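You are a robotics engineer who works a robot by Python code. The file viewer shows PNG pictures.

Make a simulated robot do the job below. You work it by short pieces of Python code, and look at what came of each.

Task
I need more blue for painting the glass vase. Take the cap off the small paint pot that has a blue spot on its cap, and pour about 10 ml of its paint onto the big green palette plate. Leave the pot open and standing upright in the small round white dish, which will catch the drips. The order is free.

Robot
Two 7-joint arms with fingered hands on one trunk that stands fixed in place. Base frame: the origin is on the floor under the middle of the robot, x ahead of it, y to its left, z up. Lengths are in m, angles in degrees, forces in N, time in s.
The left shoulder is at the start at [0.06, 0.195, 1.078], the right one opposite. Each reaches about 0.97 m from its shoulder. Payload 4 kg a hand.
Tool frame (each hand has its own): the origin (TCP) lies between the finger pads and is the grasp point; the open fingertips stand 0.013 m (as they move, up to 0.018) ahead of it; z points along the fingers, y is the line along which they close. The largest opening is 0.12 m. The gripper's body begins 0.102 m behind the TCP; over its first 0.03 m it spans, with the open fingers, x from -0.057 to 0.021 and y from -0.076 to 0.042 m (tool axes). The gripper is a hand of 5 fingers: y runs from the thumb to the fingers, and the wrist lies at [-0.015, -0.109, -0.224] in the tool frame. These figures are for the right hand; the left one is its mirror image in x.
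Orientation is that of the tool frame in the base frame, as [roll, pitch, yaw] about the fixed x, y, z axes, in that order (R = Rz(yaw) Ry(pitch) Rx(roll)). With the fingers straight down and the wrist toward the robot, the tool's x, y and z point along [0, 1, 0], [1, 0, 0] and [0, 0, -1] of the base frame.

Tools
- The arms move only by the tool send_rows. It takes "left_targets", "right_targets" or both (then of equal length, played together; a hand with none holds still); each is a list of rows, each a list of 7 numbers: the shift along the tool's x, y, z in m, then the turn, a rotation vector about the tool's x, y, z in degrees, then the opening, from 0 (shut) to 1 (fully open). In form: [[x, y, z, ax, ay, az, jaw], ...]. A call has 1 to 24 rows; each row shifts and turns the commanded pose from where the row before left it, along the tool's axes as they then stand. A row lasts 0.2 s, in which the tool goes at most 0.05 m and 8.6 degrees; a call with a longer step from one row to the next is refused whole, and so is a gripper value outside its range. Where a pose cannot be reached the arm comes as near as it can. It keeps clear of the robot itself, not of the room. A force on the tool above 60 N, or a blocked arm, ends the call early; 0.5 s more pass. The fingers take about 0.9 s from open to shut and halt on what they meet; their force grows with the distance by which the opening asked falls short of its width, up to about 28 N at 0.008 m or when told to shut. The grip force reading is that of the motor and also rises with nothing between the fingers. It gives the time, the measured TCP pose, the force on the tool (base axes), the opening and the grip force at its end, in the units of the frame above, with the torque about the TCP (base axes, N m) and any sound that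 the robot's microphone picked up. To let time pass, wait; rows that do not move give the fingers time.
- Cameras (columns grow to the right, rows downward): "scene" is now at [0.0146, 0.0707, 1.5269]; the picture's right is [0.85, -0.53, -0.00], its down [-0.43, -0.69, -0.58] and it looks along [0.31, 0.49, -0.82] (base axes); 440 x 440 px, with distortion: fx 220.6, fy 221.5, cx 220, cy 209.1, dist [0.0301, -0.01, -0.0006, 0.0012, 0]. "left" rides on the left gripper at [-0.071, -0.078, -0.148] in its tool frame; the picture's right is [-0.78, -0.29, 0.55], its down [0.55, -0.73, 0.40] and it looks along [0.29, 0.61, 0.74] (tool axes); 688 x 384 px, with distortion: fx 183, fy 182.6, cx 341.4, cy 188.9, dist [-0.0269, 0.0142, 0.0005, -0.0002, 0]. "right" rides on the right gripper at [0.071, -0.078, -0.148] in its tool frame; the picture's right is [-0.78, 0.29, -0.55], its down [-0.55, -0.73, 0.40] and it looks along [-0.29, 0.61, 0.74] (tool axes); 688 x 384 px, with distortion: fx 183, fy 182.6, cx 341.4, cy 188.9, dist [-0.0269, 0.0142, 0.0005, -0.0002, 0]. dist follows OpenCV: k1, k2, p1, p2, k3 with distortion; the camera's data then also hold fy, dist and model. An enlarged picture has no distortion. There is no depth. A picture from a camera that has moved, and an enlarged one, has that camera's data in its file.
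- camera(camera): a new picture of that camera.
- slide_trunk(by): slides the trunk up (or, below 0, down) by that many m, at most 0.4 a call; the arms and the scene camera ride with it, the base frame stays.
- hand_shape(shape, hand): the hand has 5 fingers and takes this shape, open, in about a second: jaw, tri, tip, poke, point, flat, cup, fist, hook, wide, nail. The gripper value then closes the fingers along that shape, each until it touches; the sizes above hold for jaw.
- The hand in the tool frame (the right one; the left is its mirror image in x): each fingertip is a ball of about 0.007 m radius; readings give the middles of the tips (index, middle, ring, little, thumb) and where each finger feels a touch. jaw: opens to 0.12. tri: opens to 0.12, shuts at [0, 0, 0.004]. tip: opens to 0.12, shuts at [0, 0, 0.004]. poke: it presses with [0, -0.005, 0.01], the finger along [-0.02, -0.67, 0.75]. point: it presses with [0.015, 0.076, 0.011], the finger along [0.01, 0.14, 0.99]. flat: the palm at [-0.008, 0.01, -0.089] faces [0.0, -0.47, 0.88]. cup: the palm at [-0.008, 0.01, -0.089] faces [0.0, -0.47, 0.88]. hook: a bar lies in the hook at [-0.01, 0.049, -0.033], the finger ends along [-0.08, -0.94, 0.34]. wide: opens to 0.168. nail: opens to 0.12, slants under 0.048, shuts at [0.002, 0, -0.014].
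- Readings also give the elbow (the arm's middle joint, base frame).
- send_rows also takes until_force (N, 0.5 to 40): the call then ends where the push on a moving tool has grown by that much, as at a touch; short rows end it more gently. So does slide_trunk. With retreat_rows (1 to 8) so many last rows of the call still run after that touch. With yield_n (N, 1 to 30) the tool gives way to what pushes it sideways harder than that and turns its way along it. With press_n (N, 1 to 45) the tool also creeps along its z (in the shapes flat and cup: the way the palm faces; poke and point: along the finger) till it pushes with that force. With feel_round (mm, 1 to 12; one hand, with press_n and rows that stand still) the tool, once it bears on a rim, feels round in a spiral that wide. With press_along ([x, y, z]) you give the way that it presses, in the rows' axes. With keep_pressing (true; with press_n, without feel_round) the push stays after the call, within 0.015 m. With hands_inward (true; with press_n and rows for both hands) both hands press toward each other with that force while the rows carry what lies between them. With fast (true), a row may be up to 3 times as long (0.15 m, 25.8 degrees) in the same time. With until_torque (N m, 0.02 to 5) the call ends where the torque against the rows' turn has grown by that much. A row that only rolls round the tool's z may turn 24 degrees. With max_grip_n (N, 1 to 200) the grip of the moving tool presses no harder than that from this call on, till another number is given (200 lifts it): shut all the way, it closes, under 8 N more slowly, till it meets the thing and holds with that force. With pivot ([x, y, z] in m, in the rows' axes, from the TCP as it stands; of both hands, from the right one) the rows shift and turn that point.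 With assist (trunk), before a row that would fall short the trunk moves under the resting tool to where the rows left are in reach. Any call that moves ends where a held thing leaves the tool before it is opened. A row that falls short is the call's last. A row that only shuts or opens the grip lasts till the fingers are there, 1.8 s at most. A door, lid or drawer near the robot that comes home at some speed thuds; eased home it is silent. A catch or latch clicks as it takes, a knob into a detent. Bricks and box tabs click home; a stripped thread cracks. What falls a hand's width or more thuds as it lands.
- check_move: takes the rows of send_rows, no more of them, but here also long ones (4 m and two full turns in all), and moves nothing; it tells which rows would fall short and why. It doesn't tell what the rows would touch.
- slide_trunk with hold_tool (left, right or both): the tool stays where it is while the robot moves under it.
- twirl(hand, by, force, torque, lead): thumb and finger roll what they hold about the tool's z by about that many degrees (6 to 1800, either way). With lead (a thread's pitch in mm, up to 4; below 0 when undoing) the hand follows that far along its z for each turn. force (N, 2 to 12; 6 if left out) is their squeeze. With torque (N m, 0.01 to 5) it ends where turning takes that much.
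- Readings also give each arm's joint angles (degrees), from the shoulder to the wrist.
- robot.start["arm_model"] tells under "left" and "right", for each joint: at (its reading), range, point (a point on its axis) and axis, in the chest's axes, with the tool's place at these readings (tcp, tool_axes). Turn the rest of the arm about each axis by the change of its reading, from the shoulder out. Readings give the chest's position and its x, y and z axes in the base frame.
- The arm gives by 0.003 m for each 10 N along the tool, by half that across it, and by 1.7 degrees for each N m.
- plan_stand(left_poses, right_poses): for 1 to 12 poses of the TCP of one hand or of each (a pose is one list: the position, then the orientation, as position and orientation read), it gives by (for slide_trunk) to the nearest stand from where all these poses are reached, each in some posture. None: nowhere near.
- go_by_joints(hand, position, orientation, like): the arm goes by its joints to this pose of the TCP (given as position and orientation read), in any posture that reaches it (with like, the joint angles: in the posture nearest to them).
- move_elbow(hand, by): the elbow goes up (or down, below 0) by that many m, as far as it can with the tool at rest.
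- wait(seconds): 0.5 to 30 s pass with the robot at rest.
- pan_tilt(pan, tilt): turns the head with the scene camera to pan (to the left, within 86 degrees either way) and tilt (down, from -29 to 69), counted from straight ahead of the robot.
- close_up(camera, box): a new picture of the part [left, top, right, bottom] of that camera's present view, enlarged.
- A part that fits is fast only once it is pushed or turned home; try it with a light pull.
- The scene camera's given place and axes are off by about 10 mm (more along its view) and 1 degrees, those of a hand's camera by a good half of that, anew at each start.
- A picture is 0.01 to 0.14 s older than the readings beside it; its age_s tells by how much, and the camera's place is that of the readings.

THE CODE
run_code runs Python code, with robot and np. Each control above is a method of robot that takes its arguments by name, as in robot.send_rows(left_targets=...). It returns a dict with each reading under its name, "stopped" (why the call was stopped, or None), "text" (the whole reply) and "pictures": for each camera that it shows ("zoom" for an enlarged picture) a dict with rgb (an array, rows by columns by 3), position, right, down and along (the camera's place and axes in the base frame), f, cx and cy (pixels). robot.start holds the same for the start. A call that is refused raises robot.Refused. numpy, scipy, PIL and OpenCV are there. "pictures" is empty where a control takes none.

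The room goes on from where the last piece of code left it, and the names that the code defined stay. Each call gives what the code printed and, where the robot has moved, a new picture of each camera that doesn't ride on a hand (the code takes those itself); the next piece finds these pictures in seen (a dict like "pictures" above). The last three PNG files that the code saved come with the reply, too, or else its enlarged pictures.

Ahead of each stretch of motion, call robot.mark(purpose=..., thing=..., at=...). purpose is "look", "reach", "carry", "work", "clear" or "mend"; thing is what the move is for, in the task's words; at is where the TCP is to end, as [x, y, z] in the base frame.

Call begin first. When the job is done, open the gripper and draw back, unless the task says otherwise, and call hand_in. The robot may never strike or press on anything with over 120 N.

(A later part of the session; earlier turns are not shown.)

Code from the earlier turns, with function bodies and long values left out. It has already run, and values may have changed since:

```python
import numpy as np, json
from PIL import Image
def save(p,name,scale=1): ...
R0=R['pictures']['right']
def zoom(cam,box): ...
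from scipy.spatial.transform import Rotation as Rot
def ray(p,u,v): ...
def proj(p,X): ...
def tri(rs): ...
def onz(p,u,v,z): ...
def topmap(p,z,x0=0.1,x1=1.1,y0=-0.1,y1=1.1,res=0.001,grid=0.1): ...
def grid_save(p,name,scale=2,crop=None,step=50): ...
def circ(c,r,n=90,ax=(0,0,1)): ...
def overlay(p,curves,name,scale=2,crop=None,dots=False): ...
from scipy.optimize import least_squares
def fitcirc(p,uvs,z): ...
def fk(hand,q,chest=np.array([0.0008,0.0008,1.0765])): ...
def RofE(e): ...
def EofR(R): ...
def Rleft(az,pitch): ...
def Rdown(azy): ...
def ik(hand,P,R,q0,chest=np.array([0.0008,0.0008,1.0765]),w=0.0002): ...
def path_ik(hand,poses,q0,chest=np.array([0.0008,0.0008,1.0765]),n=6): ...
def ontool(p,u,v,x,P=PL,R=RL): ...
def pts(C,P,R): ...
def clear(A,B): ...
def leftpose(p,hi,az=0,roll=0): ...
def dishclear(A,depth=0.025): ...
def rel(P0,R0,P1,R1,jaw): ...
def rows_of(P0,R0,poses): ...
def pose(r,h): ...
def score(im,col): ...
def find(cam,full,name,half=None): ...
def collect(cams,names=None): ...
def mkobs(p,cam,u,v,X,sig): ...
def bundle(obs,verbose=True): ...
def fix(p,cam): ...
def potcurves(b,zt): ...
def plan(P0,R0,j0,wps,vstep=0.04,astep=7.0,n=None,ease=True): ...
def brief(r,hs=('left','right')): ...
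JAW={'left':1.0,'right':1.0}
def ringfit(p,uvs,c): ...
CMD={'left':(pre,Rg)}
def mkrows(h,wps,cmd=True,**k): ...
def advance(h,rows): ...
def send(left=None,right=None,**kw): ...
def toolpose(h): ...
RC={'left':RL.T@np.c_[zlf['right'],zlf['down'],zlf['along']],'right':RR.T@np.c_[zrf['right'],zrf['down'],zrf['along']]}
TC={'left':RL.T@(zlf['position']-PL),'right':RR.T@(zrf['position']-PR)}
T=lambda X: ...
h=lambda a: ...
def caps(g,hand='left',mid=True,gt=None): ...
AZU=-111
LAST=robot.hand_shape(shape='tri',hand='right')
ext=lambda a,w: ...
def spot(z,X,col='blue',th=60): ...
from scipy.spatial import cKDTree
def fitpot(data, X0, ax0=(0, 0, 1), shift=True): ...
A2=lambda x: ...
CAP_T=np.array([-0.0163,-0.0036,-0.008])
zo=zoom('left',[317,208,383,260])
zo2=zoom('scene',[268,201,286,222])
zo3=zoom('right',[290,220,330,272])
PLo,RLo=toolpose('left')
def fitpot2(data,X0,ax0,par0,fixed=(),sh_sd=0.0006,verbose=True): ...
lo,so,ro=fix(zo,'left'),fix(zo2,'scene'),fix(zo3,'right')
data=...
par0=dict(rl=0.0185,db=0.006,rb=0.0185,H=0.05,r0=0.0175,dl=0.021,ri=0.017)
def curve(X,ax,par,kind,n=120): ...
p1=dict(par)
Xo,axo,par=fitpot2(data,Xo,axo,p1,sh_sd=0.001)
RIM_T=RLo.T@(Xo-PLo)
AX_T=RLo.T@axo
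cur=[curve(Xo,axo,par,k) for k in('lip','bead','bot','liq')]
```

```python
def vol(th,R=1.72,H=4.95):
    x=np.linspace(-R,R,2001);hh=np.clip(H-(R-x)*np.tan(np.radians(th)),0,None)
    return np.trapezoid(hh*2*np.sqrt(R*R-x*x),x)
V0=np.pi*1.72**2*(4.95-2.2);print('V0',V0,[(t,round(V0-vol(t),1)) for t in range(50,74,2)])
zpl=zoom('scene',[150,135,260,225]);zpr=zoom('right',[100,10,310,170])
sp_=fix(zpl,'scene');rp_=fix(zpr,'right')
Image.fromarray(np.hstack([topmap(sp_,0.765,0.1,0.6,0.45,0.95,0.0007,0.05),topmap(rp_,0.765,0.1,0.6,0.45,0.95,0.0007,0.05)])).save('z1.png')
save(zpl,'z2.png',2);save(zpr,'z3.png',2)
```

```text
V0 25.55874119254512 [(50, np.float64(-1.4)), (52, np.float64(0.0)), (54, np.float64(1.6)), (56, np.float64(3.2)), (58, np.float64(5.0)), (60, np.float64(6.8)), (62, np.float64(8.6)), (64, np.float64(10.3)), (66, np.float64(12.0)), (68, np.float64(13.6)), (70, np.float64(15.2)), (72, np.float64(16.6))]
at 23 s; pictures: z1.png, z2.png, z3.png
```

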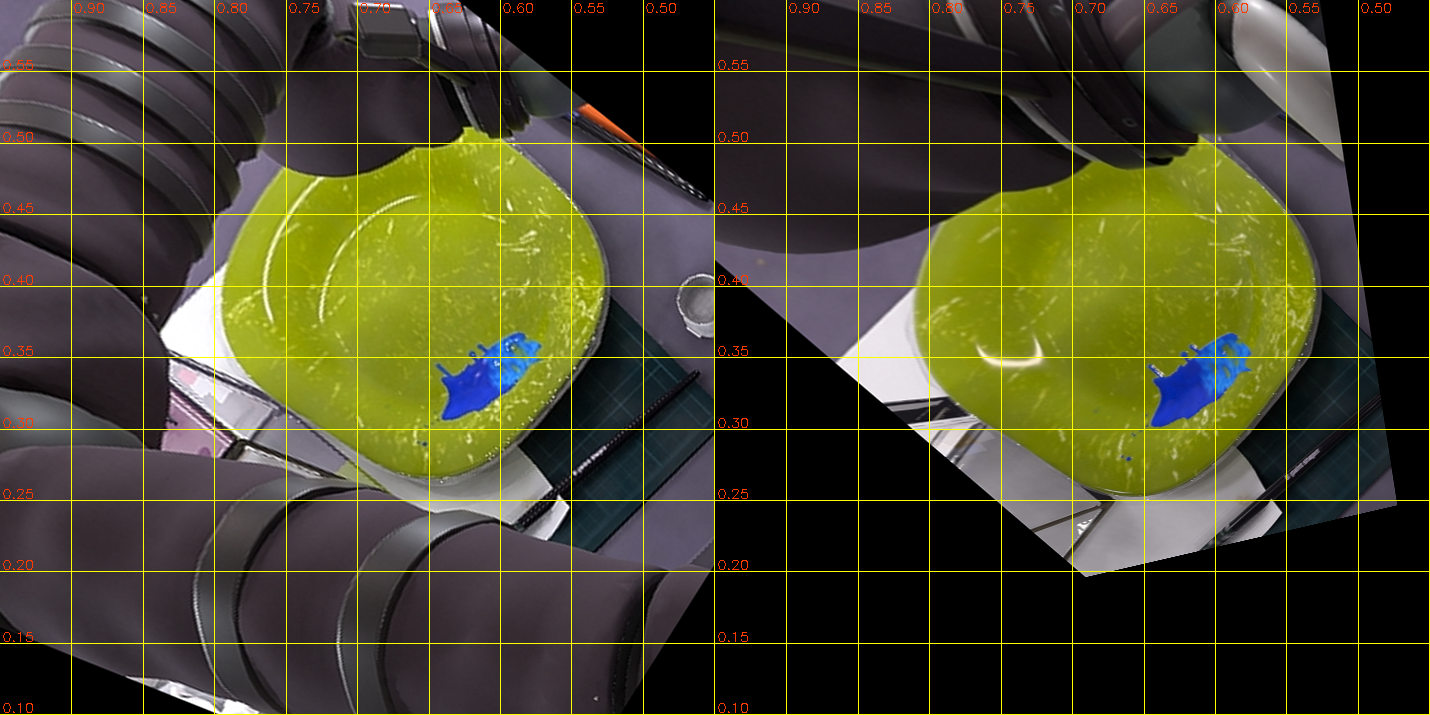

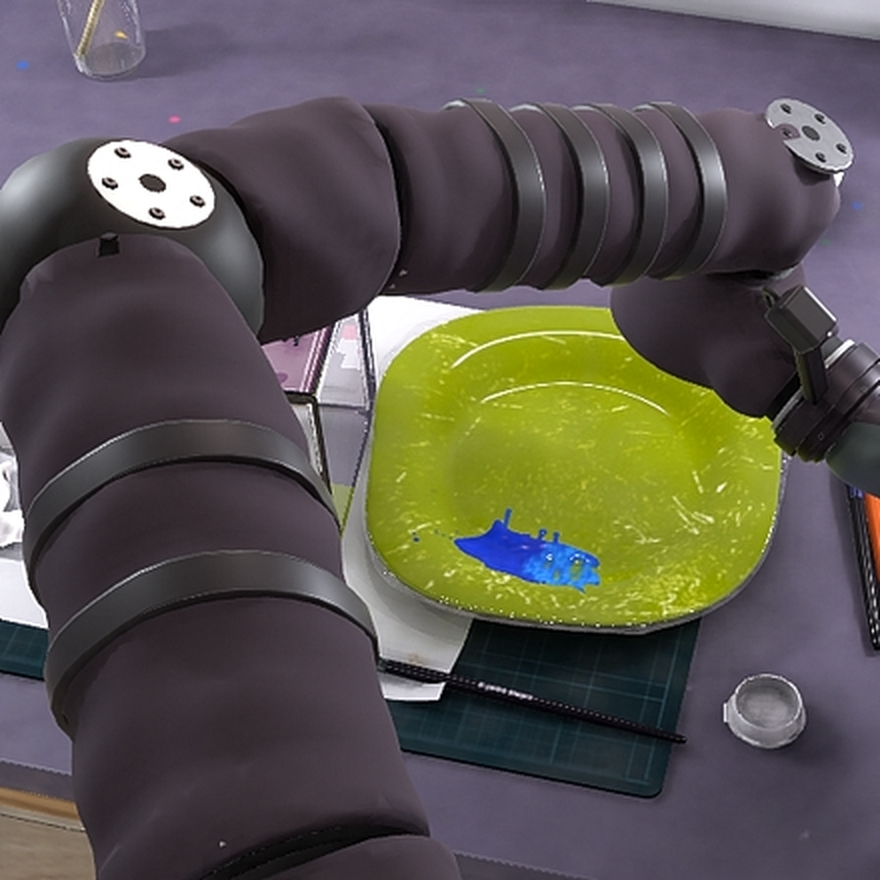

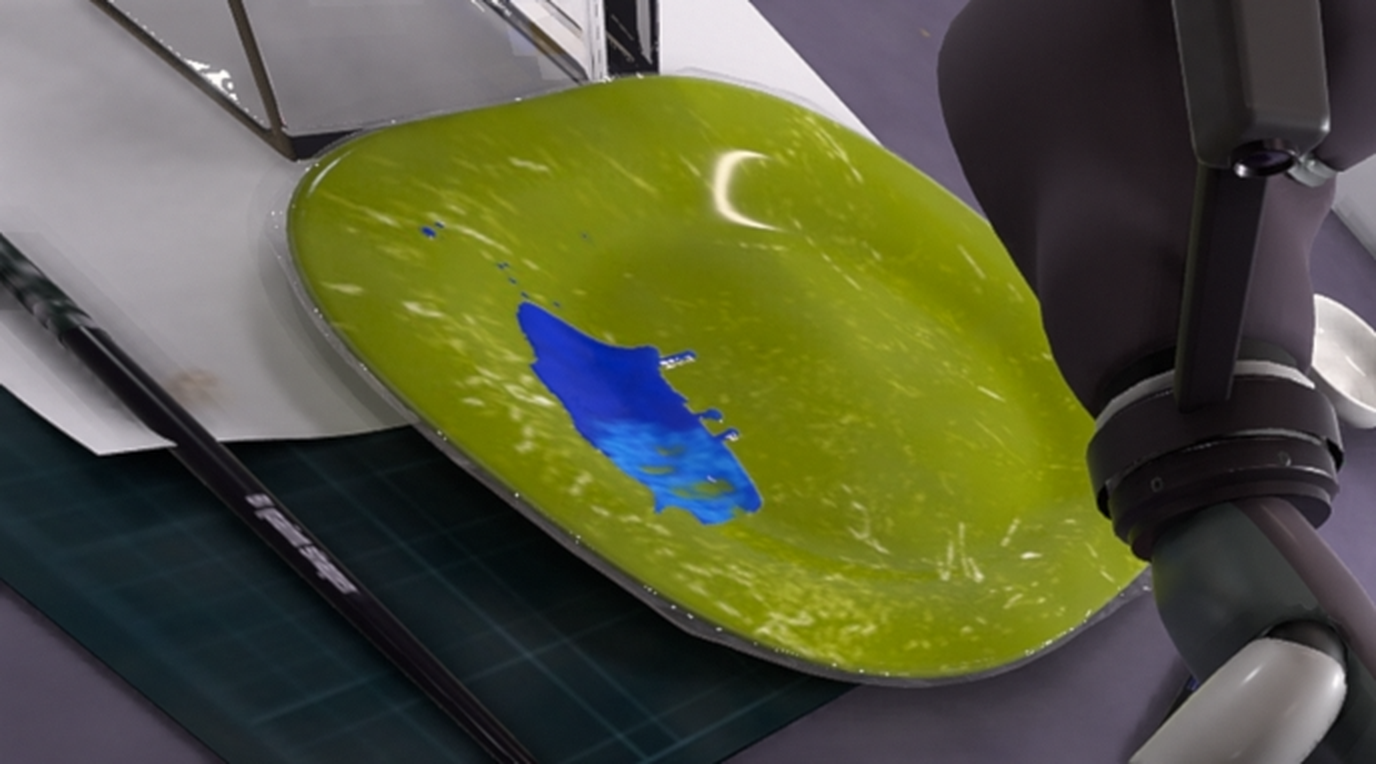

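```python
RIM_T=np.array([-0.0115,-0.0035,-0.0092])
def potR(az,tilt):
    a=AX_T/np.linalg.norm(AX_T);f=np.array([0,0,1.])-a*a[2];f/=np.linalg.norm(f);l=np.cross(a,f)
    R0=np.array([f,l,a])
    return Rot.from_euler('z',az,degrees=True).as_matrix()@Rot.from_euler('y',tilt,degrees=True).as_matrix()@R0
def lipT(): return RIM_T+0.019*potR(0,0)[0]
def pourpose(lip,az,tilt):
    R=potR(az,tilt);return np.array(lip)-R@lipT(),R
vc=np.array([0.232,0.752]);vu=np.array([0.314-0.24,0.76-0.67]);vu/=np.linalg.norm(vu);vv=np.array([-vu[1],vu[0]])
def vaseclear(P,R):
    A=pts(caps(0.021,'left',True,0.026),P,R)[0];d=A[:,:2]-vc
    q=np.c_[np.abs(d@vu)-0.06,np.abs(d@vv)-0.06,A[:,2]-0.882]
    return round(float((np.linalg.norm(np.clip(q,0,None),axis=1)-A[:,3]).min()*1000))
Pl,Rl=CMD['left']
for az in (-100,-85,-60,-30):
    seq=[pourpose([0.40,0.62,0.90],az,0),pourpose([0.395,0.635,0.85],az,30),pourpose([0.392,0.64,0.82],az,48),pourpose([0.392,0.64,0.812],az,66)]
    back=[seq[2],seq[0],(np.array([0.637,0.787,0.84]),potR(-30,0)),(np.array([0.637,0.787,0.80]),potR(-30,0))]
    c=robot.check_move(left_targets=rows_of(Pl,Rl,[(a,b,0) for a,b in seq+back]))
    print(az,[vaseclear(*s) for s in seq],c['text'].split('\n')[0])
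    path_ik('left',seq+back,LAST['left_joint angles'])
```

```text
-100 [54, 61, 63, 79] every row is in reach
[0.406 0.638 0.885] [-100.  -65. -112.   35.  -13.   98.  -35.] err 0.000 elbow [0.15 0.54 1.1 ] wrist [0.33 0.84 1.01]
[0.402 0.658 0.846] [ -86.  -50. -116.   71.  -17.   62.  -49.] err 0.000 elbow [0.07 0.53 1.18] wrist [0.31 0.77 1.05]
[0.399 0.663 0.824] [ -80.  -42. -118.   90.  -20.   37.  -54.] err 0.000 elbow [0.05 0.51 1.23] wrist [0.3  0.71 1.05]
[0.398 0.66  0.823] [ -82.  -30. -126.  108.  -24.   11.  -55.] err 0.000 elbow [0.06 0.48 1.28] wrist [0.28 0.64 1.04]
[0.399 0.663 0.824] [ -81.  -42. -119.   90.  -20.   37.  -54.] err 0.000 elbow [0.05 0.51 1.23] wrist [0.3  0.71 1.05]
[0.406 0.638 0.885] [-100.  -65. -112.   36.  -14.   98.  -35.] err 0.000 elbow [0.15 0.54 1.09] wrist [0.33 0.84 1.01]
[0.637 0.787 0.84 ] [-112.  -67. -130.   35.   -8.   29.    6.] err 0.000 elbow [0.21 0.51 1.08] wrist [0.42 0.79 0.97]
[0.637 0.787 0.8  ] [-114.  -73. -127.   27.  -10.   31.    2.] err 0.000 elbow [0.23 0.51 1.05] wrist [0.42 0.79 0.93]
-85 [35, 55, 61, 84] every row is in reach
[0.401 0.639 0.885] [ -86.  -58. -114.   58.   -4.   77.  -31.] err 0.000 elbow [0.07 0.54 1.14] wrist [0.28 0.81 1.01]
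[0.396 0.659 0.846] [ -80.  -44. -118.   82.  -11.   47.  -41.] err 0.000 elbow [0.05 0.52 1.21] wrist [0.28 0.75 1.05]
[0.393 0.664 0.824] [ -81.  -35. -125.   98.  -16.   24.  -43.] err 0.000 elbow [0.06 0.5  1.26] wrist [0.28 0.68 1.05]
[0.393 0.661 0.823] [ -99.  -23. -147.  111.  -12.    0.  -47.] err 0.034 elbow [0.11 0.45 1.31] wrist [0.28 0.62 1.04]
[0.393 0.664 0.824] [ -86.  -33. -131.   96.   -7.   25.  -50.] err 0.000 elbow [0.07 0.49 1.27] wrist [0.28 0.68 1.05]
[0.401 0.639 0.885] [ -89.  -55. -122.   56.    3.   78.  -34.] err 0.000 elbow [0.08 0.54 1.15] wrist [0.28 0.81 1.01]
[0.637 0.787 0.84 ] [-114.  -67. -136.   32.    1.   30.    2.] err 0.000 elbow [0.22 0.51 1.08] wrist [0.42 0.79 0.97]
[0.637 0.787 0.8  ] [-116.  -73. -134.   24.   -1.   32.   -1.] err 0.000 elbow [0.23 0.5  1.05] wrist [0.42 0.79 0.93]
-60 [32, 52, 61, 81] left hand would fall short: row 4, 5 (row 4: joint 3 at its end (1 is at the shoulder); short by 0.003 m and 18.0 degrees; another posture of the arm reaches the last pose; with assist the robot looks for a place from which the rows are in reach)
[0.393 0.637 0.885] [ -69.  -48. -113.   84.   10.   46.  -29.] err 0.000 elbow [-0.01  0.52  1.2 ] wrist [0.21 0.74 1.01]
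[0.386 0.657 0.846] [ -76.  -33. -124.   97.    0.   23.  -29.] err 0.000 elbow [0.04 0.49 1.27] wrist [0.24 0.69 1.05]
[0.383 0.662 0.824] [ -96.  -24. -147.  111.  -28.    2.   -3.] err 0.020 elbow [0.1  0.46 1.31] wrist [0.27 0.64 1.05]
[0.384 0.66  0.823] [ -71.  -42. -108.  103.   77.  -34. -138.] err 0.000 elbow [0.01 0.51 1.23] wrist [0.31 0.57 1.04]
[0.383 0.662 0.824] [ -62.  -57. -100.   95.  103.  -33. -168.] err 0.000 elbow [-0.05  0.52  1.16] wrist [0.27 0.63 1.05]
[0.393 0.637 0.885] [ -61.  -84.  -80.   83.  124.  -56. -172.] err 0.335 elbow [-0.07  0.51  1.01] wrist [0.22 0.72 1.04]
[0.637 0.787 0.84 ] [-102.  -84.  -93.   31.  130.  -34. -172.] err 0.105 elbow [0.17 0.52 1.  ] wrist [0.42 0.77 0.97]
[0.637 0.787 0.8  ] [-102.  -84. -102.   33.  137.  -29. -172.] err 0.203 elbow [0.17 0.52 0.99] wrist [0.43 0.76 0.94]
-30 [22, 37, 52, 75] left hand would fall short: row 3, 4, 5, 6 (row 3: joint 3 at its end (1 is at the shoulder); short by 0.023 m and 17.0 degrees; another posture of the arm reaches the last pose; with assist the robot looks for a place from which the rows are in reach)
[0.385 0.632 0.885] [ -51.  -44. -102.  108.   28.   10.  -32.] err 0.000 elbow [-0.07  0.48  1.24] wrist [0.17 0.63 1.01]
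[0.376 0.649 0.846] [ -92.  -20. -145.  110.   27.   -1.  -24.] err 0.000 elbow [0.09 0.44 1.33] wrist [0.24 0.6  1.05]
[0.373 0.654 0.824] [ -74.  -33. -119.  104.   83.  -28. -103.] err 0.000 elbow [0.04 0.49 1.27] wrist [0.29 0.58 1.05]
[0.375 0.653 0.823] [ -89.  -33. -124.  102.   76.  -49. -101.] err 0.000 elbow [0.09 0.49 1.27] wrist [0.35 0.54 1.04]
[0.373 0.654 0.824] [ -74.  -33. -119.  104.   83.  -28. -103.] err 0.000 elbow [0.03 0.49 1.27] wrist [0.29 0.58 1.05]
[0.385 0.632 0.885] [ -47.  -78.  -89.  103.  117.  -23. -150.] err 0.000 elbow [-0.15  0.48  1.05] wrist [0.17 0.63 1.01]
[0.637 0.787 0.84 ] [-102.  -84.  -93.   31.  130.  -34. -172.] err 0.105 elbow [0.17 0.52 1.  ] wrist [0.42 0.77 0.97]
[0.637 0.787 0.8  ] [-102.  -84. -102.   33.  137.  -29. -172.] err 0.203 elbow [0.17 0.52 0.99] wrist [0.43 0.76 0.94]
at 23 s; pictures: scene
```

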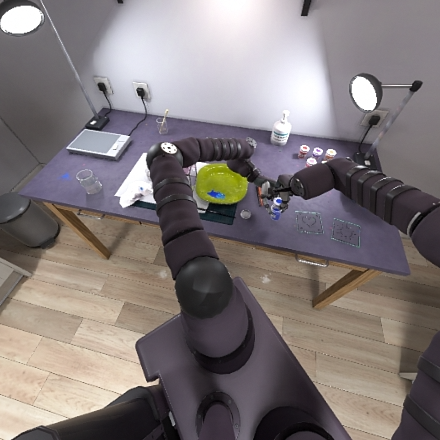

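```python
AZP=-100
Pl,Rl=CMD['left'];Pr,Rr0=CMD['right']
bk=np.array([np.cos(np.radians(AZU+180)),np.sin(np.radians(AZU+180)),0])
PP=pourpose([0.397,0.632,0.865],AZP,22)
pl=plan(Pl,Rl,0.0,[(Pl+0.07*bk+[0,0,0.004],potR(-108,-4),0.0),(np.array([0.44,0.56,0.868]),potR(-104,4),0.0),(PP[0],PP[1],0.0)],vstep=0.024,astep=4);n=len(pl)
CAPSPOT=np.array([0.458,0.352,0.783])
pr=plan(Pr,Rr0,0.0,[(Pr+np.array([-0.002,-0.008,0.008]),Rr0,0.0)],n=5)
pr+=plan(pr[-1][0],Rr0,0.0,[(CAPSPOT,Rr0,0.0)],n=n-5)
def leftpts(P,R):
    C=caps(0.021,'left',True,0.026);C['pot']=(RIM_T-AX_T*0.008,RIM_T-AX_T*0.04,0.022);return pts(C,P,R)
def rightpts(P,R):
    C=caps(0.02,'right');C['cap']=(np.array([0,-0.008,0.]),np.array([0,0.008,0.]),0.014);return pts(C,P,R)
print(n,[clear(leftpts(a[0],a[1]),rightpts(c[0],c[1]))[0].item() for a,c in zip(pl,pr)]);print([vaseclear(a[0],a[1]) for a in pl])
rl,rr=rows_of(Pl,Rl,pl),rows_of(Pr,Rr0,pr)
print(robot.check_move(left_targets=rl,right_targets=rr)['text'])
```

```text
16 [9.9, 14.2, 25.1, 40.1, 52.4, 62.6, 75.9, 92.2, 108.4, 127.7, 148.7, 170.5, 192.5, 214.6, 230.3, 237.9]
[145, 143, 138, 132, 121, 111, 101, 94, 90, 84, 81, 78, 72, 67, 63, 61]
every row is in reach
left fingertips at the last pose, as now bent (base frame): [[0.42, 0.641, 0.861], [0.423, 0.657, 0.85], [0.407, 0.715, 0.914], [0.408, 0.73, 0.912], [0.379, 0.656, 0.857]]
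right fingertips at the last pose, as now bent (base frame): [[0.458, 0.369, 0.779], [0.474, 0.36, 0.779], [0.474, 0.332, 0.862], [0.485, 0.323, 0.868], [0.444, 0.331, 0.78]]
at 23 s; pictures: scene
```

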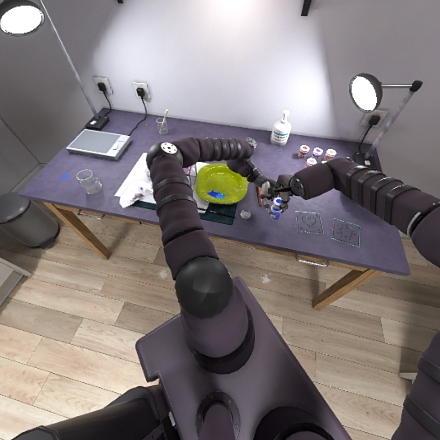

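```python
robot.mark(purpose='carry',thing='open paint pot',at=PP[0].tolist())
r=send(left=rl,right=rr)
robot.mark(purpose='carry',thing='cap of the blue paint pot',at=[0.458,0.352,0.770])
r=send(right=[[0,0,0.004,0,0,0,0]]*2+[[0,0,0.002,0,0,0,0]]*6,until_force=1.5)
save(robot.camera(camera='left')['pictures']['left'],'z1.png',2)
save(zoom('right',[285,175,375,300]),'z2.png',2)
save(zoom('scene',[250,195,290,235]),'z3.png',2)
```

```text
t 27.2 stopped None
left [0.4042, 0.6546, 0.8603] [-178.2, 31.4, 83.2] F [0.2, -0.2, -1.2] T [0.0, 0.0, 0.0] gap 0.0212 grip 28.5 q [-88.5, -53.3, -115.0, 63.4, -15.4, 71.8, -45.6]
right [0.4562, 0.3511, 0.7836] [179.9, -0.1, 148.1] F [-0.3, 0.7, 0.0] T [-0.02, 0.03, 0.01] gap 0.0246 grip 8.4 q [-31.7, 72.6, 18.5, 76.3, 114.3, -19.7, -147.0]
{'left_fingertips': [[-0.0096, 0.0184, 0.0046], [0.0081, 0.0187, 0.0042], [0.0235, -0.0064, -0.0783], [0.0382, -0.0069, -0.0834], [0.0, -0.0256, 0.0039]], 'left_touch': [[-0.0093, 0.0141, 0.0036], [0.0086, 0.0153, 0.0044], None, None, [-0.0001, -0.0213, 0.0033]], 'right_fingertips': [[0.009, 0.0167, 0.0051], [-0.0091, 0.0182, 0.0052], [-0.024, -0.0061, -0.0782], [-0.0377, -0.0072, -0.0838], [-0.0001, -0.0228, 0.0037]], 'right_touch': [[0.0082, 0.0147, 0.0051], [-0.0059, 0.0133, 0.0041], None, None, [-0.0004, -0.02, 0.0014]], "left joints allow a turn about the tool's z of": [30.0, -160.0], "right joints allow a turn about the tool's z of": [110.0, -10.0], 'chest position': [0.0023, 0.003, 1.0791]}
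left cmd [0.4038 0.6539 0.8582] err mm [0.4 0.7 2.1] deg [ 0.1 -0.1 -0.4]
right cmd [0.458 0.352 0.783] err mm [-1.8 -0.9  0.6] deg [0.1 0.  0.1]
t 28.9 stopped stopped in row 6 (right hand): the force on the tool changed by as much as was asked; the commanded pose now lies on the row's line, as far along as the tool got
right [0.4564, 0.3506, 0.7732] [179.9, -0.1, 148.1] F [0.4, 1.1, 0.3] T [0.01, 0.02, 0.01] gap 0.0245 grip 8.6 q [-31.8, 73.7, 18.0, 75.7, 113.4, -19.0, -146.2]
{'left_touch': [[-0.0094, 0.0141, 0.0032], [0.0078, 0.0155, 0.0042], None, None, [0.0, -0.0212, 0.0018]], 'right_fingertips': [[0.009, 0.0167, 0.0051], [-0.0095, 0.018, 0.0037], [-0.024, -0.0061, -0.0782], [-0.0377, -0.0072, -0.0838], [-0.0001, -0.0228, 0.0037]], 'right_touch': [[0.0086, 0.0155, 0.0056], [-0.0055, 0.0139, 0.0043], None, None, [0.0013, -0.0208, 0.0021]], "right joints allow a turn about the tool's z of": [110.0, -10.0], 'chest position': [0.0023, 0.003, 1.0791], 'stopped in row 6 (right hand)': "the force on the tool changed by as much as was asked; the commanded pose now lies on the row's line, as far along as the tool got"}
at 29 s; pictures: scene, z1.png, z2.png, z3.png
```

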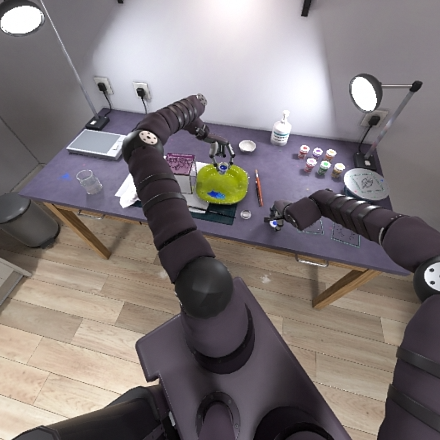

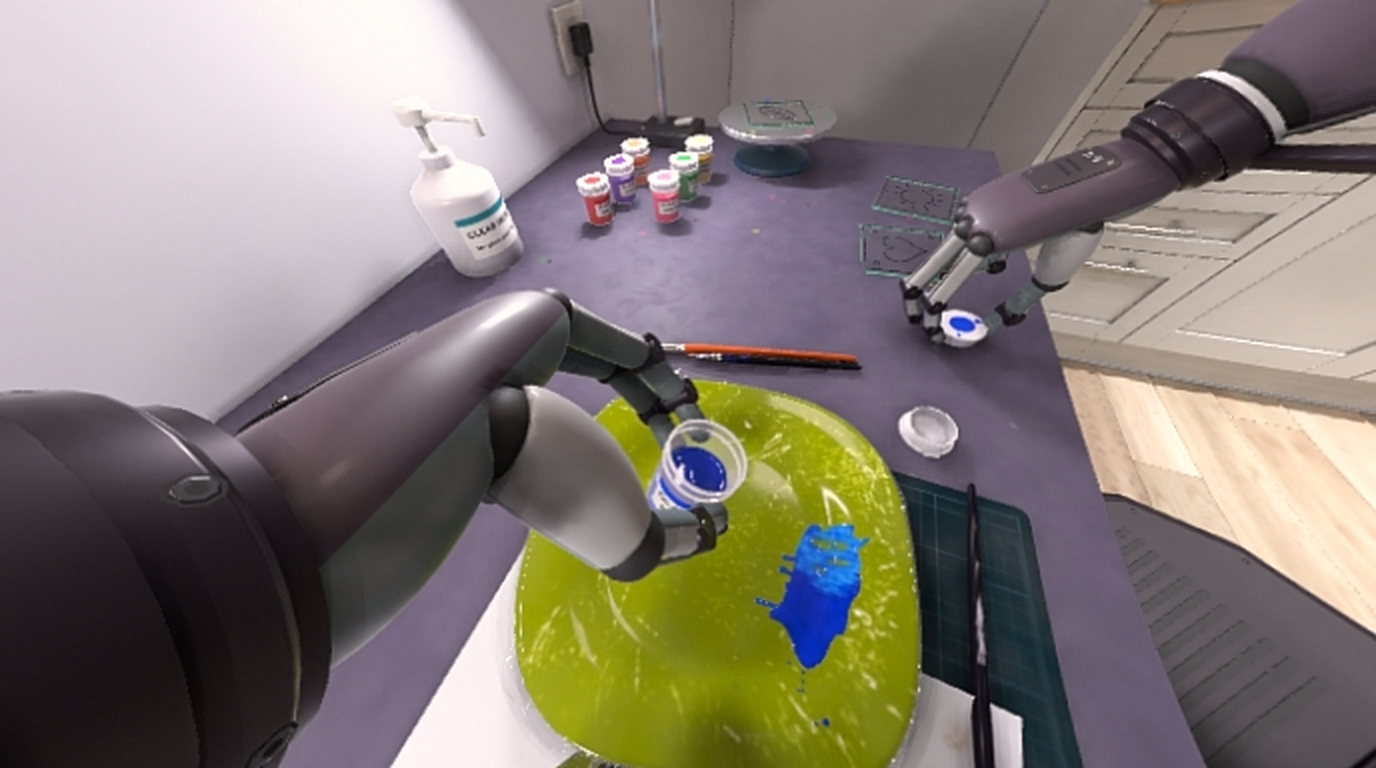

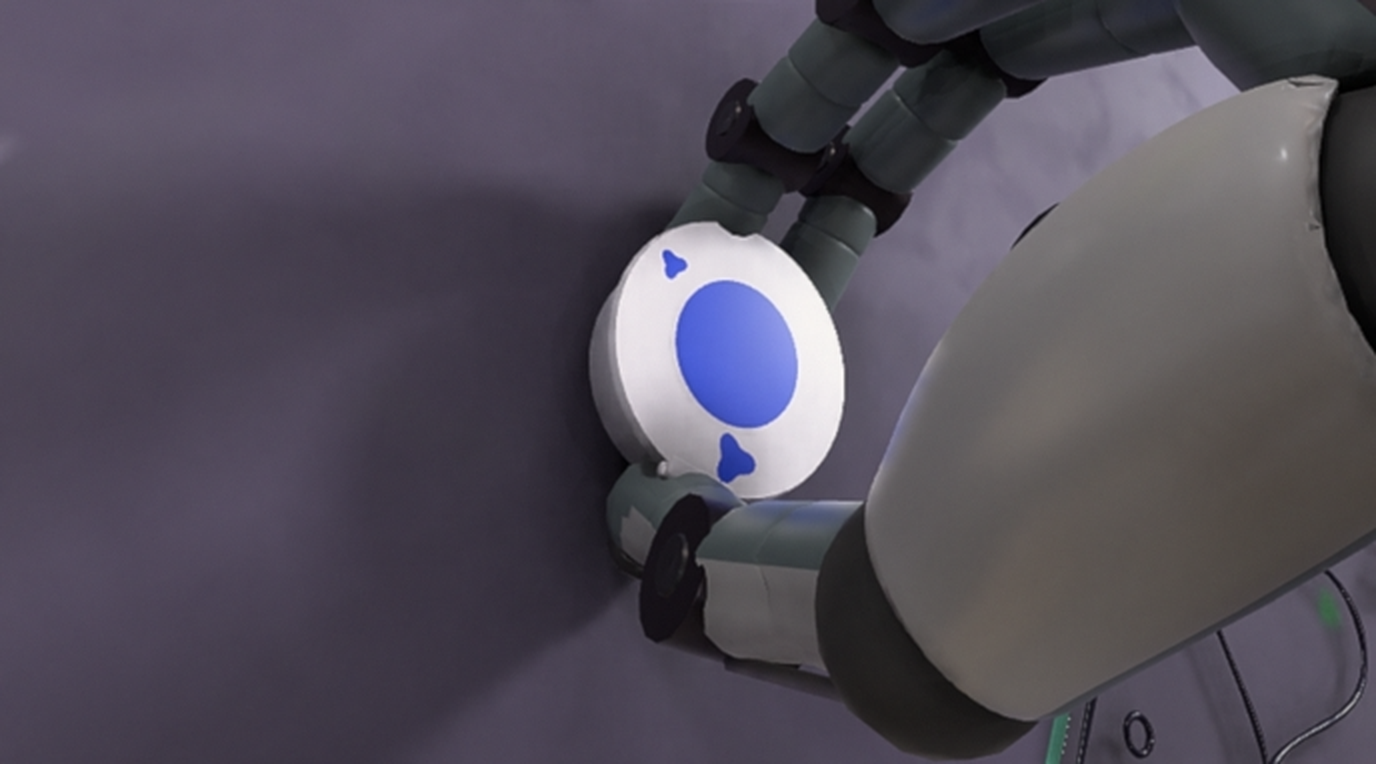

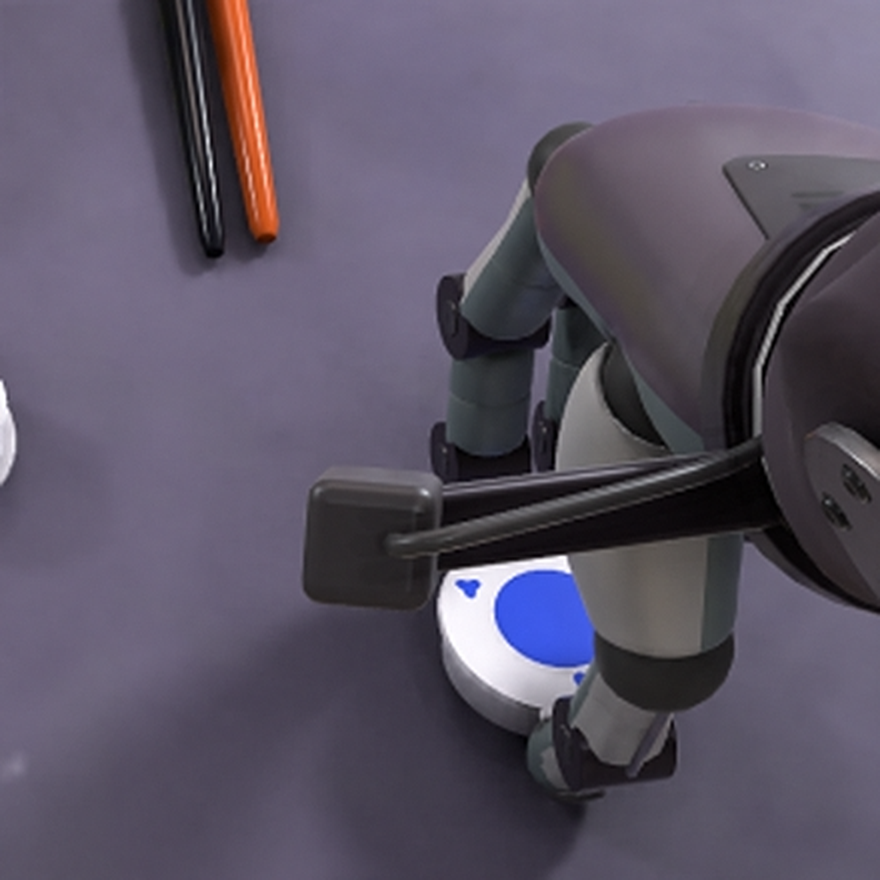

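```python
Pr,Rr0=pose(LAST,'right');CMD['right']=(Pr,Rr0)
REST=np.array([0.45,0.34,0.90])
Rc=Rr0@RC['right'];pp=dict(R0);pp['position']=REST+Rr0@TC['right'];pp['right'],pp['down'],pp['along']=Rc.T
print(proj(pp,np.array([[0.392,0.64,0.812],[0.392,0.64,0.765],[0.392,0.68,0.85]])))
robot.mark(purpose='clear',thing='cap of the blue paint pot',at=REST.tolist())
rows=[[0,0,0,0,0,0,0.33],[0,0,0,0,0,0,0.5]]
JAW['right']=0.5
rows+=mkrows('right',[(Pr+[0,0,0.03],Rr0,0.55),(REST,Rr0,0.7)],vstep=0.03)
r=send(right=rows)
save(robot.camera(camera='right')['pictures']['right'],'z1.png',2)
zo=zoom('left',[317,203,383,262]);save(zo,'z2.png',2)
zo2=zoom('scene',[208,152,238,182]);save(zo2,'z3.png',2)
```

```text
[[256.865   73.9648]
 [251.8858  94.6092]
 [261.6396  38.8652]]
t 32.1 stopped None
right [0.4493, 0.337, 0.899] [179.9, -0.1, 148.1] F [-0.3, 0.9, 0.3] T [-0.01, 0.03, -0.01] gap 0.084 grip 0.0 q [-28.0, 61.5, 27.5, 81.0, 119.6, -29.6, -153.2]
{'left_touch': [[-0.0091, 0.0134, 0.0028], [0.0082, 0.0149, 0.0054], None, None, [0.0, -0.0207, 0.0027]], 'right_fingertips': [[0.0095, 0.0483, 0.004], [-0.009, 0.0487, 0.005], [-0.0236, -0.0101, -0.0652], [-0.0369, -0.0102, -0.0733], [0.0004, -0.0498, 0.0044]], "right joints allow a turn about the tool's z of": [120.0, -10.0], 'chest position': [0.0021, 0.0031, 1.079]}
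right cmd [0.45 0.34 0.9 ] err mm [-0.7 -3.  -1. ] deg [-0. -0.  0.]
at 32 s; pictures: scene, z1.png, z2.png, z3.png
```

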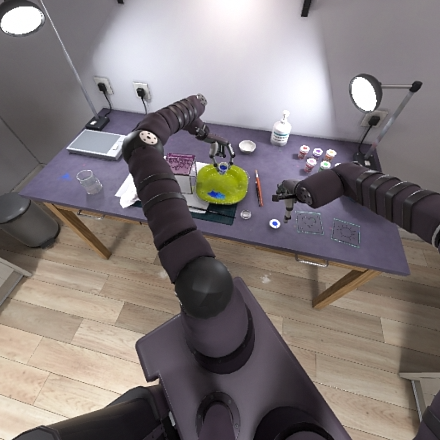

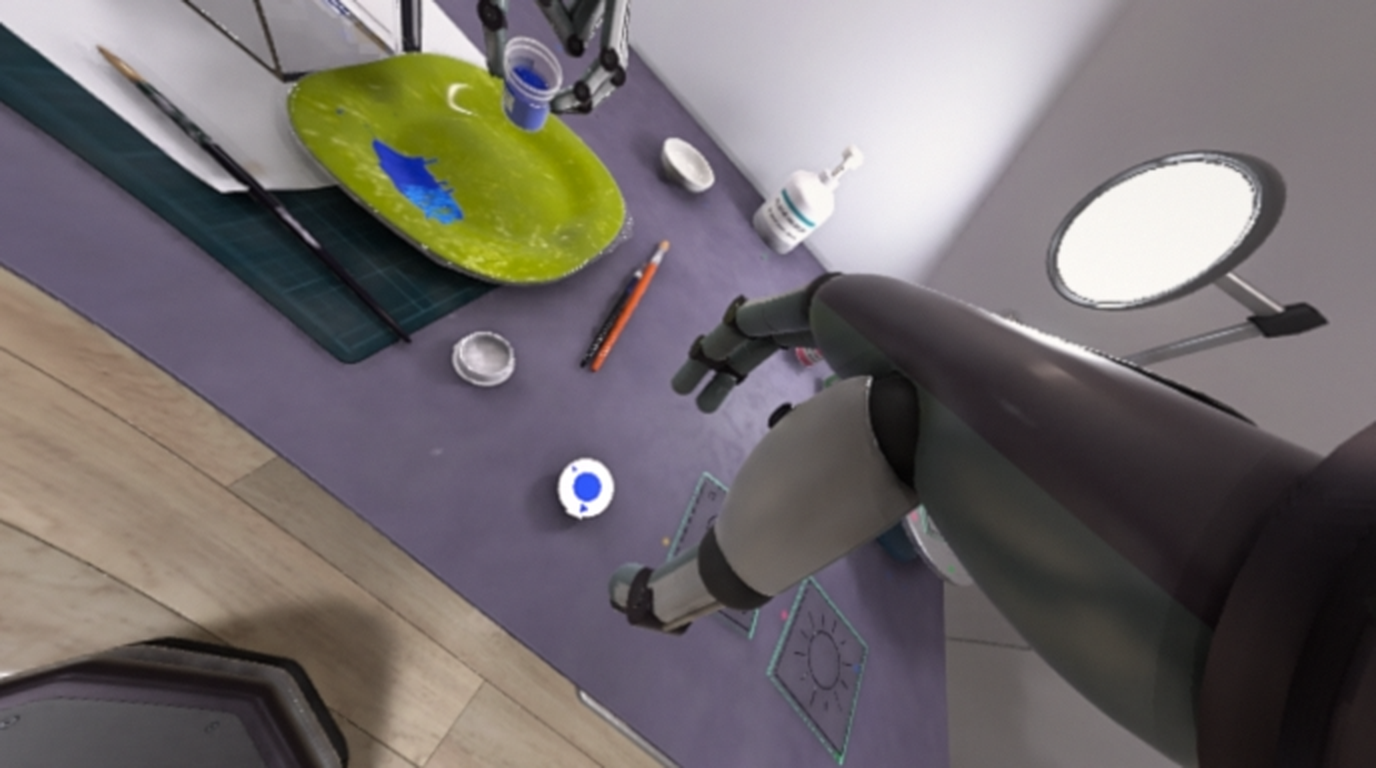

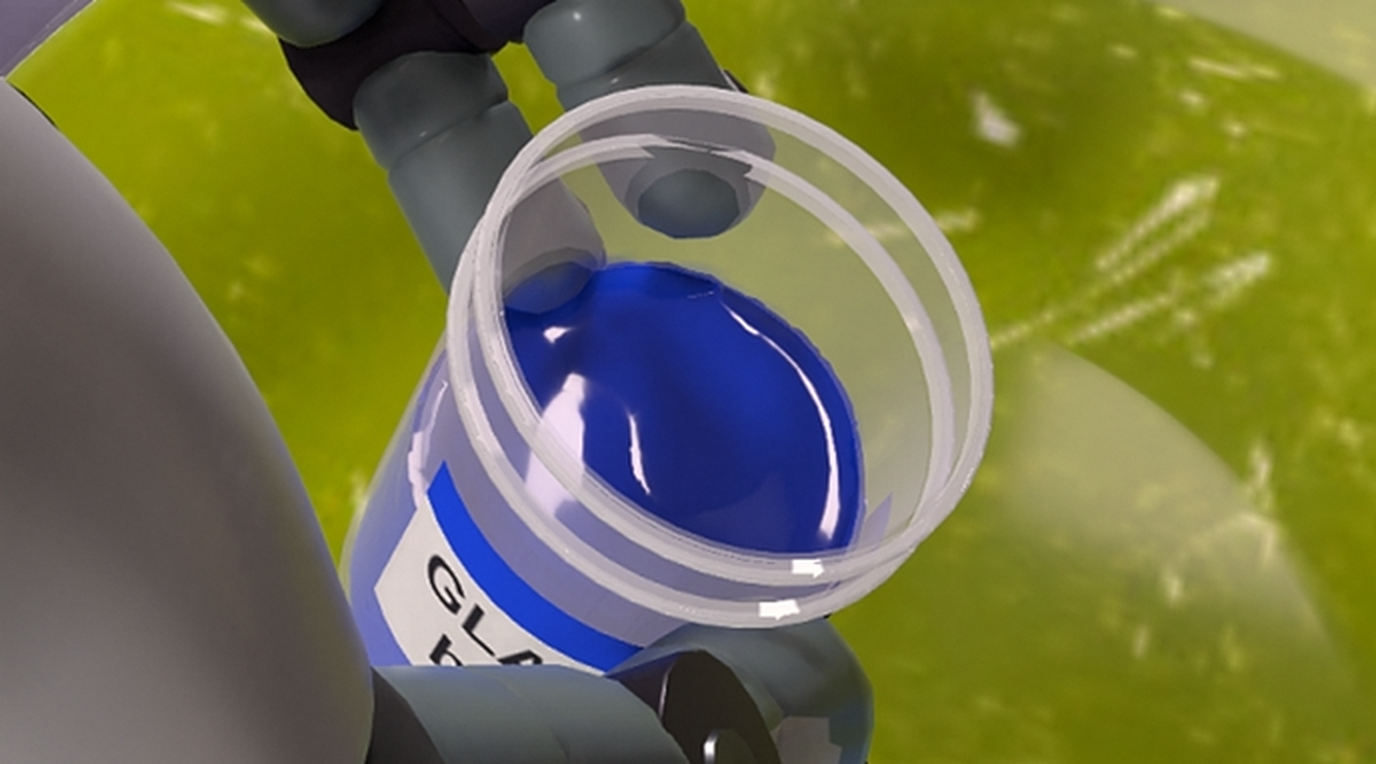

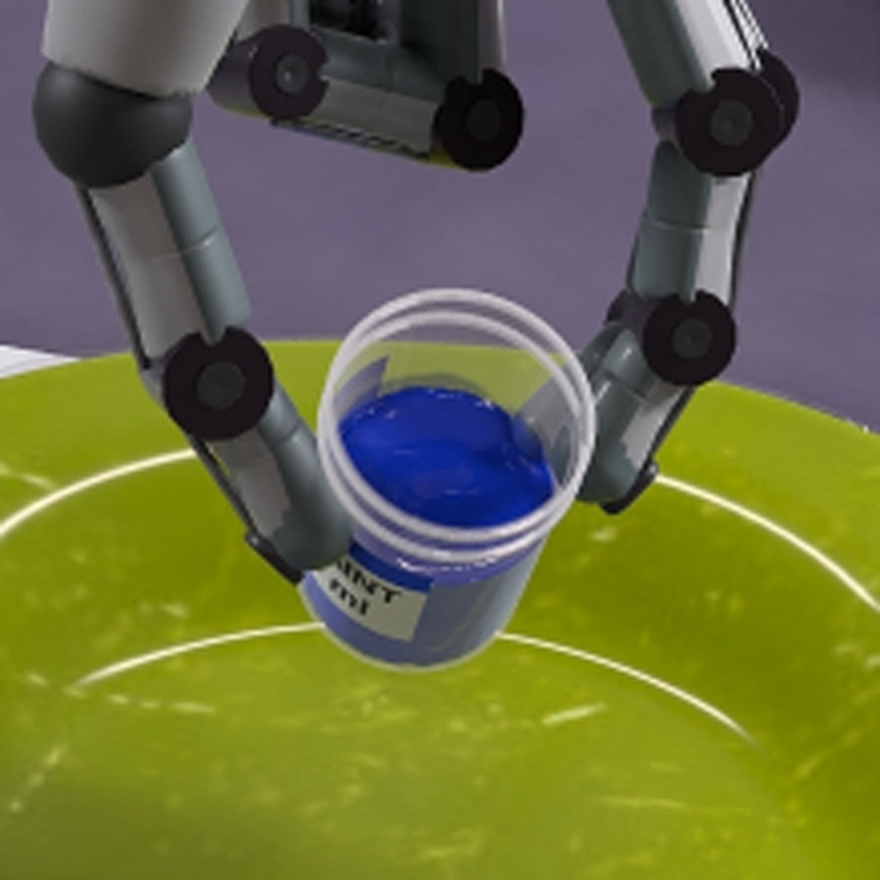

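```python
zo3=zoom('right',[240,10,295,70]);save(zo3,'z3.png',2)
lo,so,ro=fix(zo,'left'),fix(zo2,'scene'),fix(zo3,'right')
PLo,RLo=toolpose('left')
data=[(lo,A2([(690,92),(610,100),(545,138),(500,200),(485,290),(505,370),(560,455),(640,525),(730,565),(810,568),(880,556),(950,495),(980,420),(980,340),(940,250),(860,165),(770,110)]),'lip'),
(lo,A2([(620,147),(560,163),(460,290),(460,360),(490,440),(550,520),(640,585),(730,613),(810,608),(935,470),(942,400),(920,320),(860,235),(790,180)]),'bead'),
(so,A2([(450,294),(390,308),(345,350),(326,410),(340,470),(385,517),(450,537),(510,530),(565,490),(591,420),(570,355),(520,308)]),'lip'),
(so,A2([(440,317),(385,330),(500,328),(550,370),(400,547),(450,559),(500,553),(355,515)]),'bead'),
(so,A2([(305,600),(330,640),(370,662),(420,668),(470,653),(495,628)]),'bot')]
PAR=dict(par)
Xo,axo,_=fitpot2(data,PLo+RLo@RIM_T,RLo@AX_T,PAR,fixed=tuple(PAR),sh_sd=0.0015)
print('rim',RLo.T@(Xo-PLo),RIM_T,'ax',RLo.T@axo,AX_T,'tilt',np.degrees(np.arccos(axo[2])))
cur=[curve(Xo,axo,dict(PAR,nx=0,ny=0),k) for k in('lip','bead','bot','liq')]
overlay(lo,cur,'z1.png');overlay(so,cur,'z2.png');overlay(ro,cur,'z3.png');
```

```text
X [0.4015 0.6468 0.8743] ax [-0.0684 -0.3681  0.9273] {'rl': 19.19, 'db': 6.78, 'rb': 19.08, 'H': 49.81, 'r0': 17.3, 'dl': 21.77, 'ri': 17.42, 'nx': 1.48, 'ny': 9.79} rms 1.25 shift [-0.9555  0.2523 -2.4355  0.3159]
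rim [-0.0135 -0.0034 -0.008 ] [-0.0115 -0.0035 -0.0092] ax [-0.8022 -0.042  -0.5957] [-0.8038 -0.0432 -0.5934] tilt 21.989103159691364
at 32 s; pictures: z1.png, z2.png, z3.png
```

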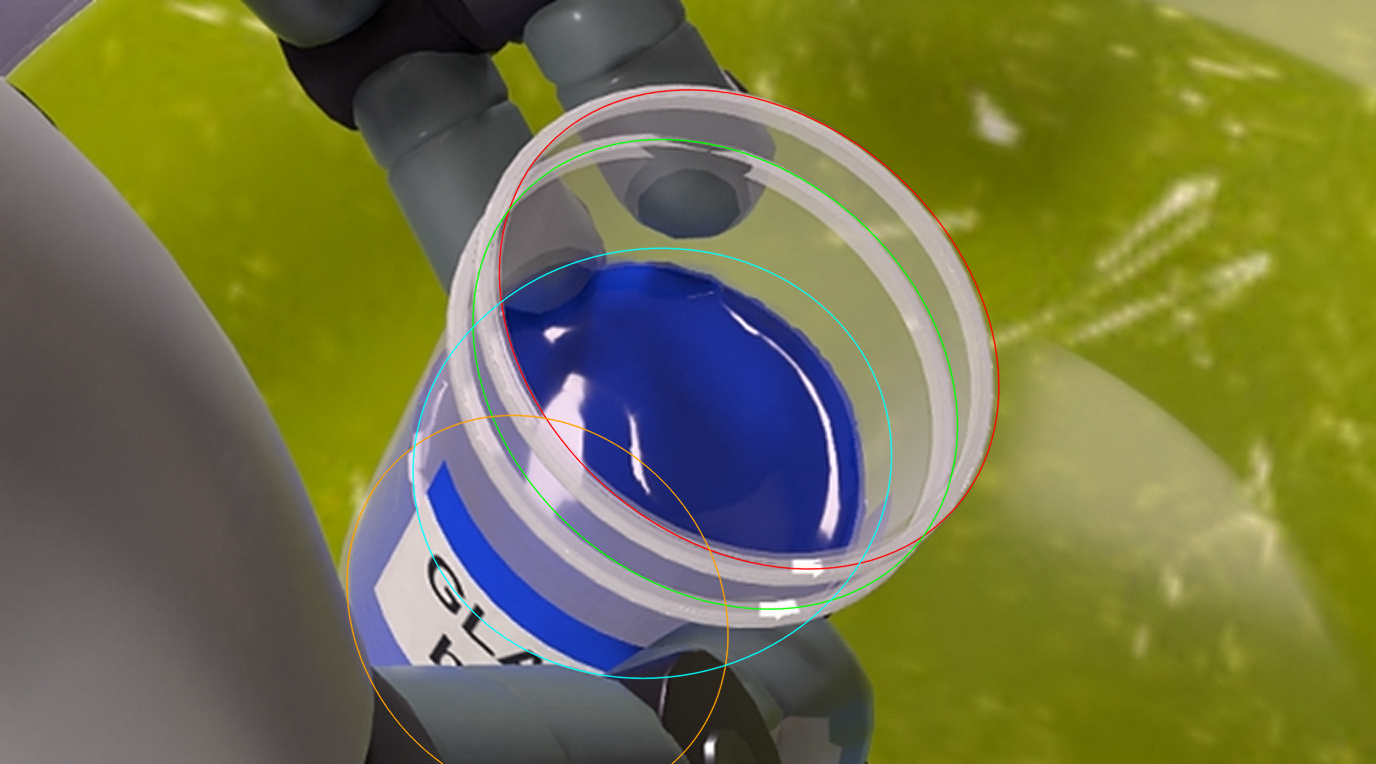

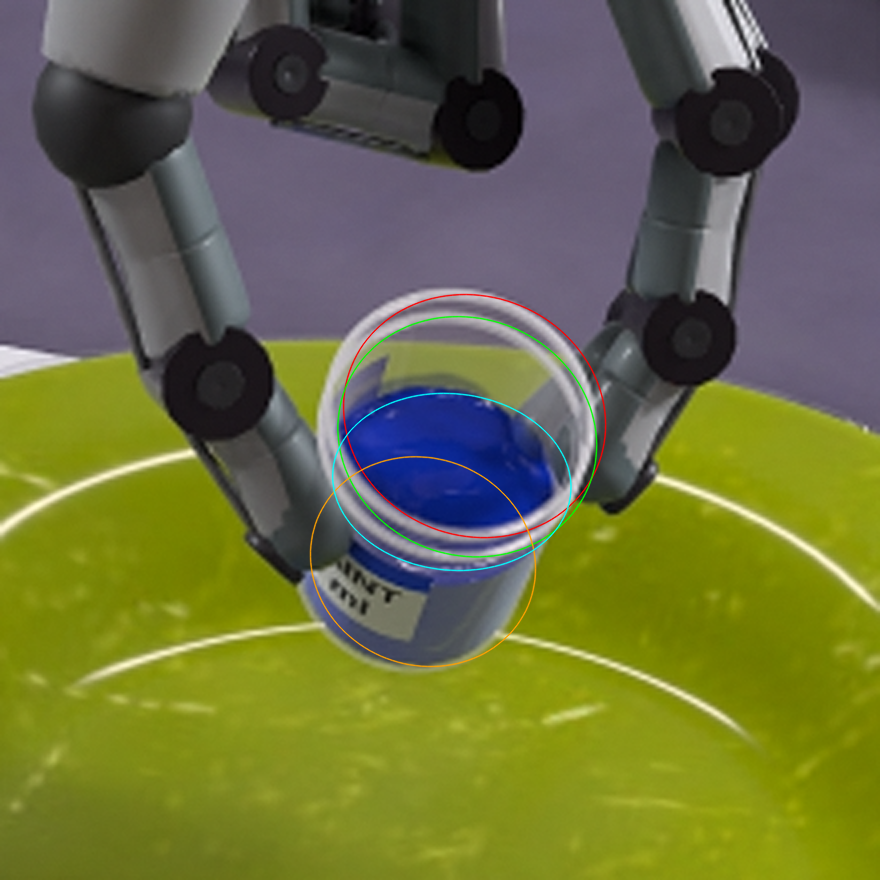

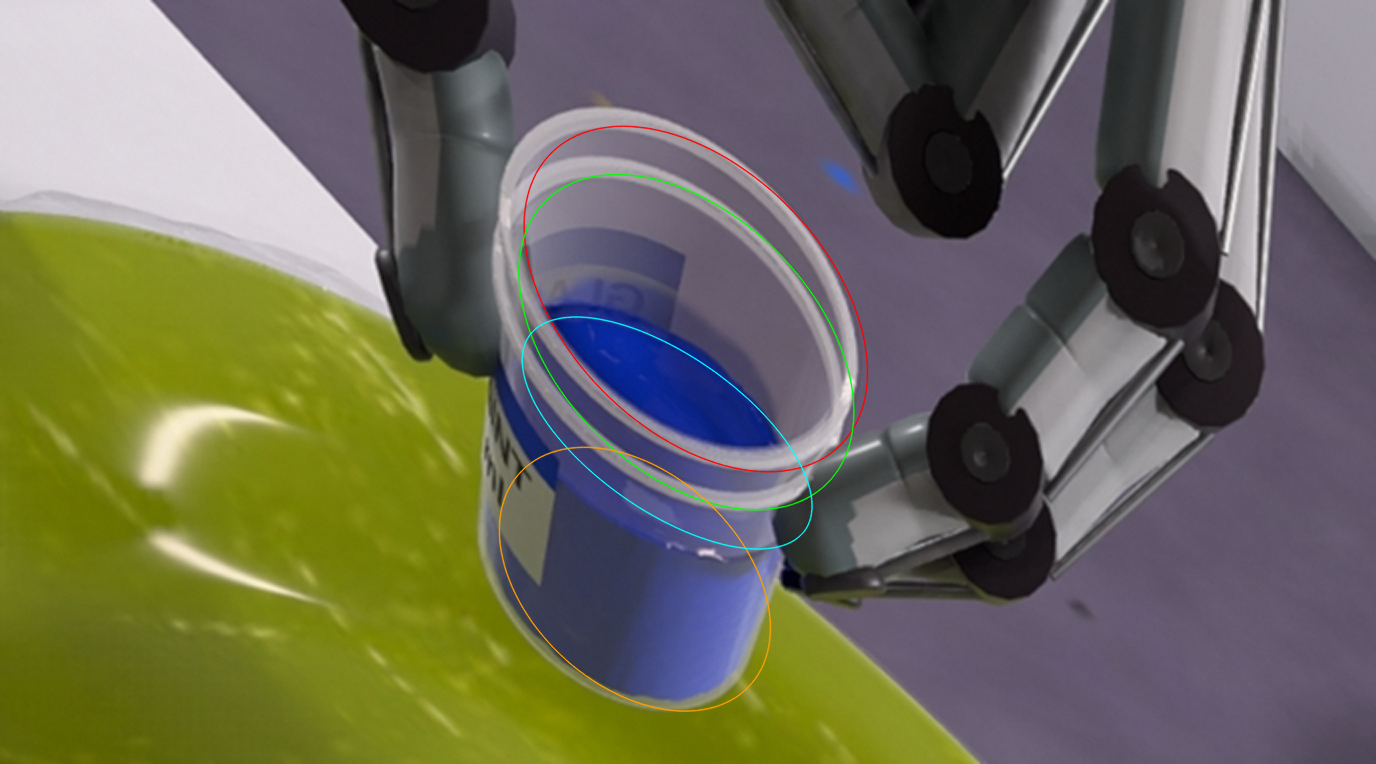

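```python
RIM_T=np.array([-0.0125,-0.0035,-0.0085])
LIP=np.array([0.392,0.640,0.812])
def look(tag=''):
    global zA,zB,zC,PLo,RLo
    PLo,RLo=toolpose('left');ax=RLo@AX_T;print('tilt',np.degrees(np.arccos(ax[2]/np.linalg.norm(ax))).round(1),'lip',PLo+RLo@lipT())
    zA=zoom('left',[300,195,430,290]);zB=zoom('right',[215,40,300,125]);zC=zoom('scene',[203,158,243,198])
    save(zA,'z1.png',2);save(zB,'z2.png',2);save(zC,'z3.png',2)
w1=pourpose([0.394,0.637,0.832],AZP,42);w2=pourpose(LIP+[0,0,0.003],AZP,55)
robot.mark(purpose='work',thing='blue paint onto the green palette plate',at=w2[0].tolist())
rows=mkrows('left',[(*w1,0.0),(*w2,0.0)],astep=3.5)
r=send(left=rows+[[0]*7]*3)
look()
```

```text
t 35.1 stopped None
left [0.399, 0.6637, 0.8248] [179.7, -1.5, 82.5] F [0.8, 0.7, -1.4] T [-0.02, 0.0, 0.01] gap 0.0212 grip 27.8 q [-78.1, -37.9, -118.0, 98.2, -23.0, 27.6, -54.0]
{'left_mean force': [0.2, -0.01, -0.03], 'left_fingertips': [[-0.0096, 0.0184, 0.0046], [0.0081, 0.0187, 0.0042], [0.0235, -0.0064, -0.0783], [0.0382, -0.0069, -0.0834], [0.0, -0.0256, 0.0039]], 'left_touch': [[-0.0088, 0.0142, 0.0032], [0.0079, 0.0153, 0.0049], None, None, [-0.0004, -0.0208, 0.0034]], 'right_mean force': [0.0, -0.25, -0.07], "left joints allow a turn about the tool's z of": [160.0, -20.0], 'chest position': [0.002, 0.0029, 1.079]}
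left cmd [0.3989 0.6629 0.8224] err mm [0.1 0.8 2.4] deg [ 0.1 -0.2 -0.6]
tilt 55.0 lip [0.3921 0.6397 0.8162]
at 35 s; pictures: scene, z1.png, z2.png, z3.png
```

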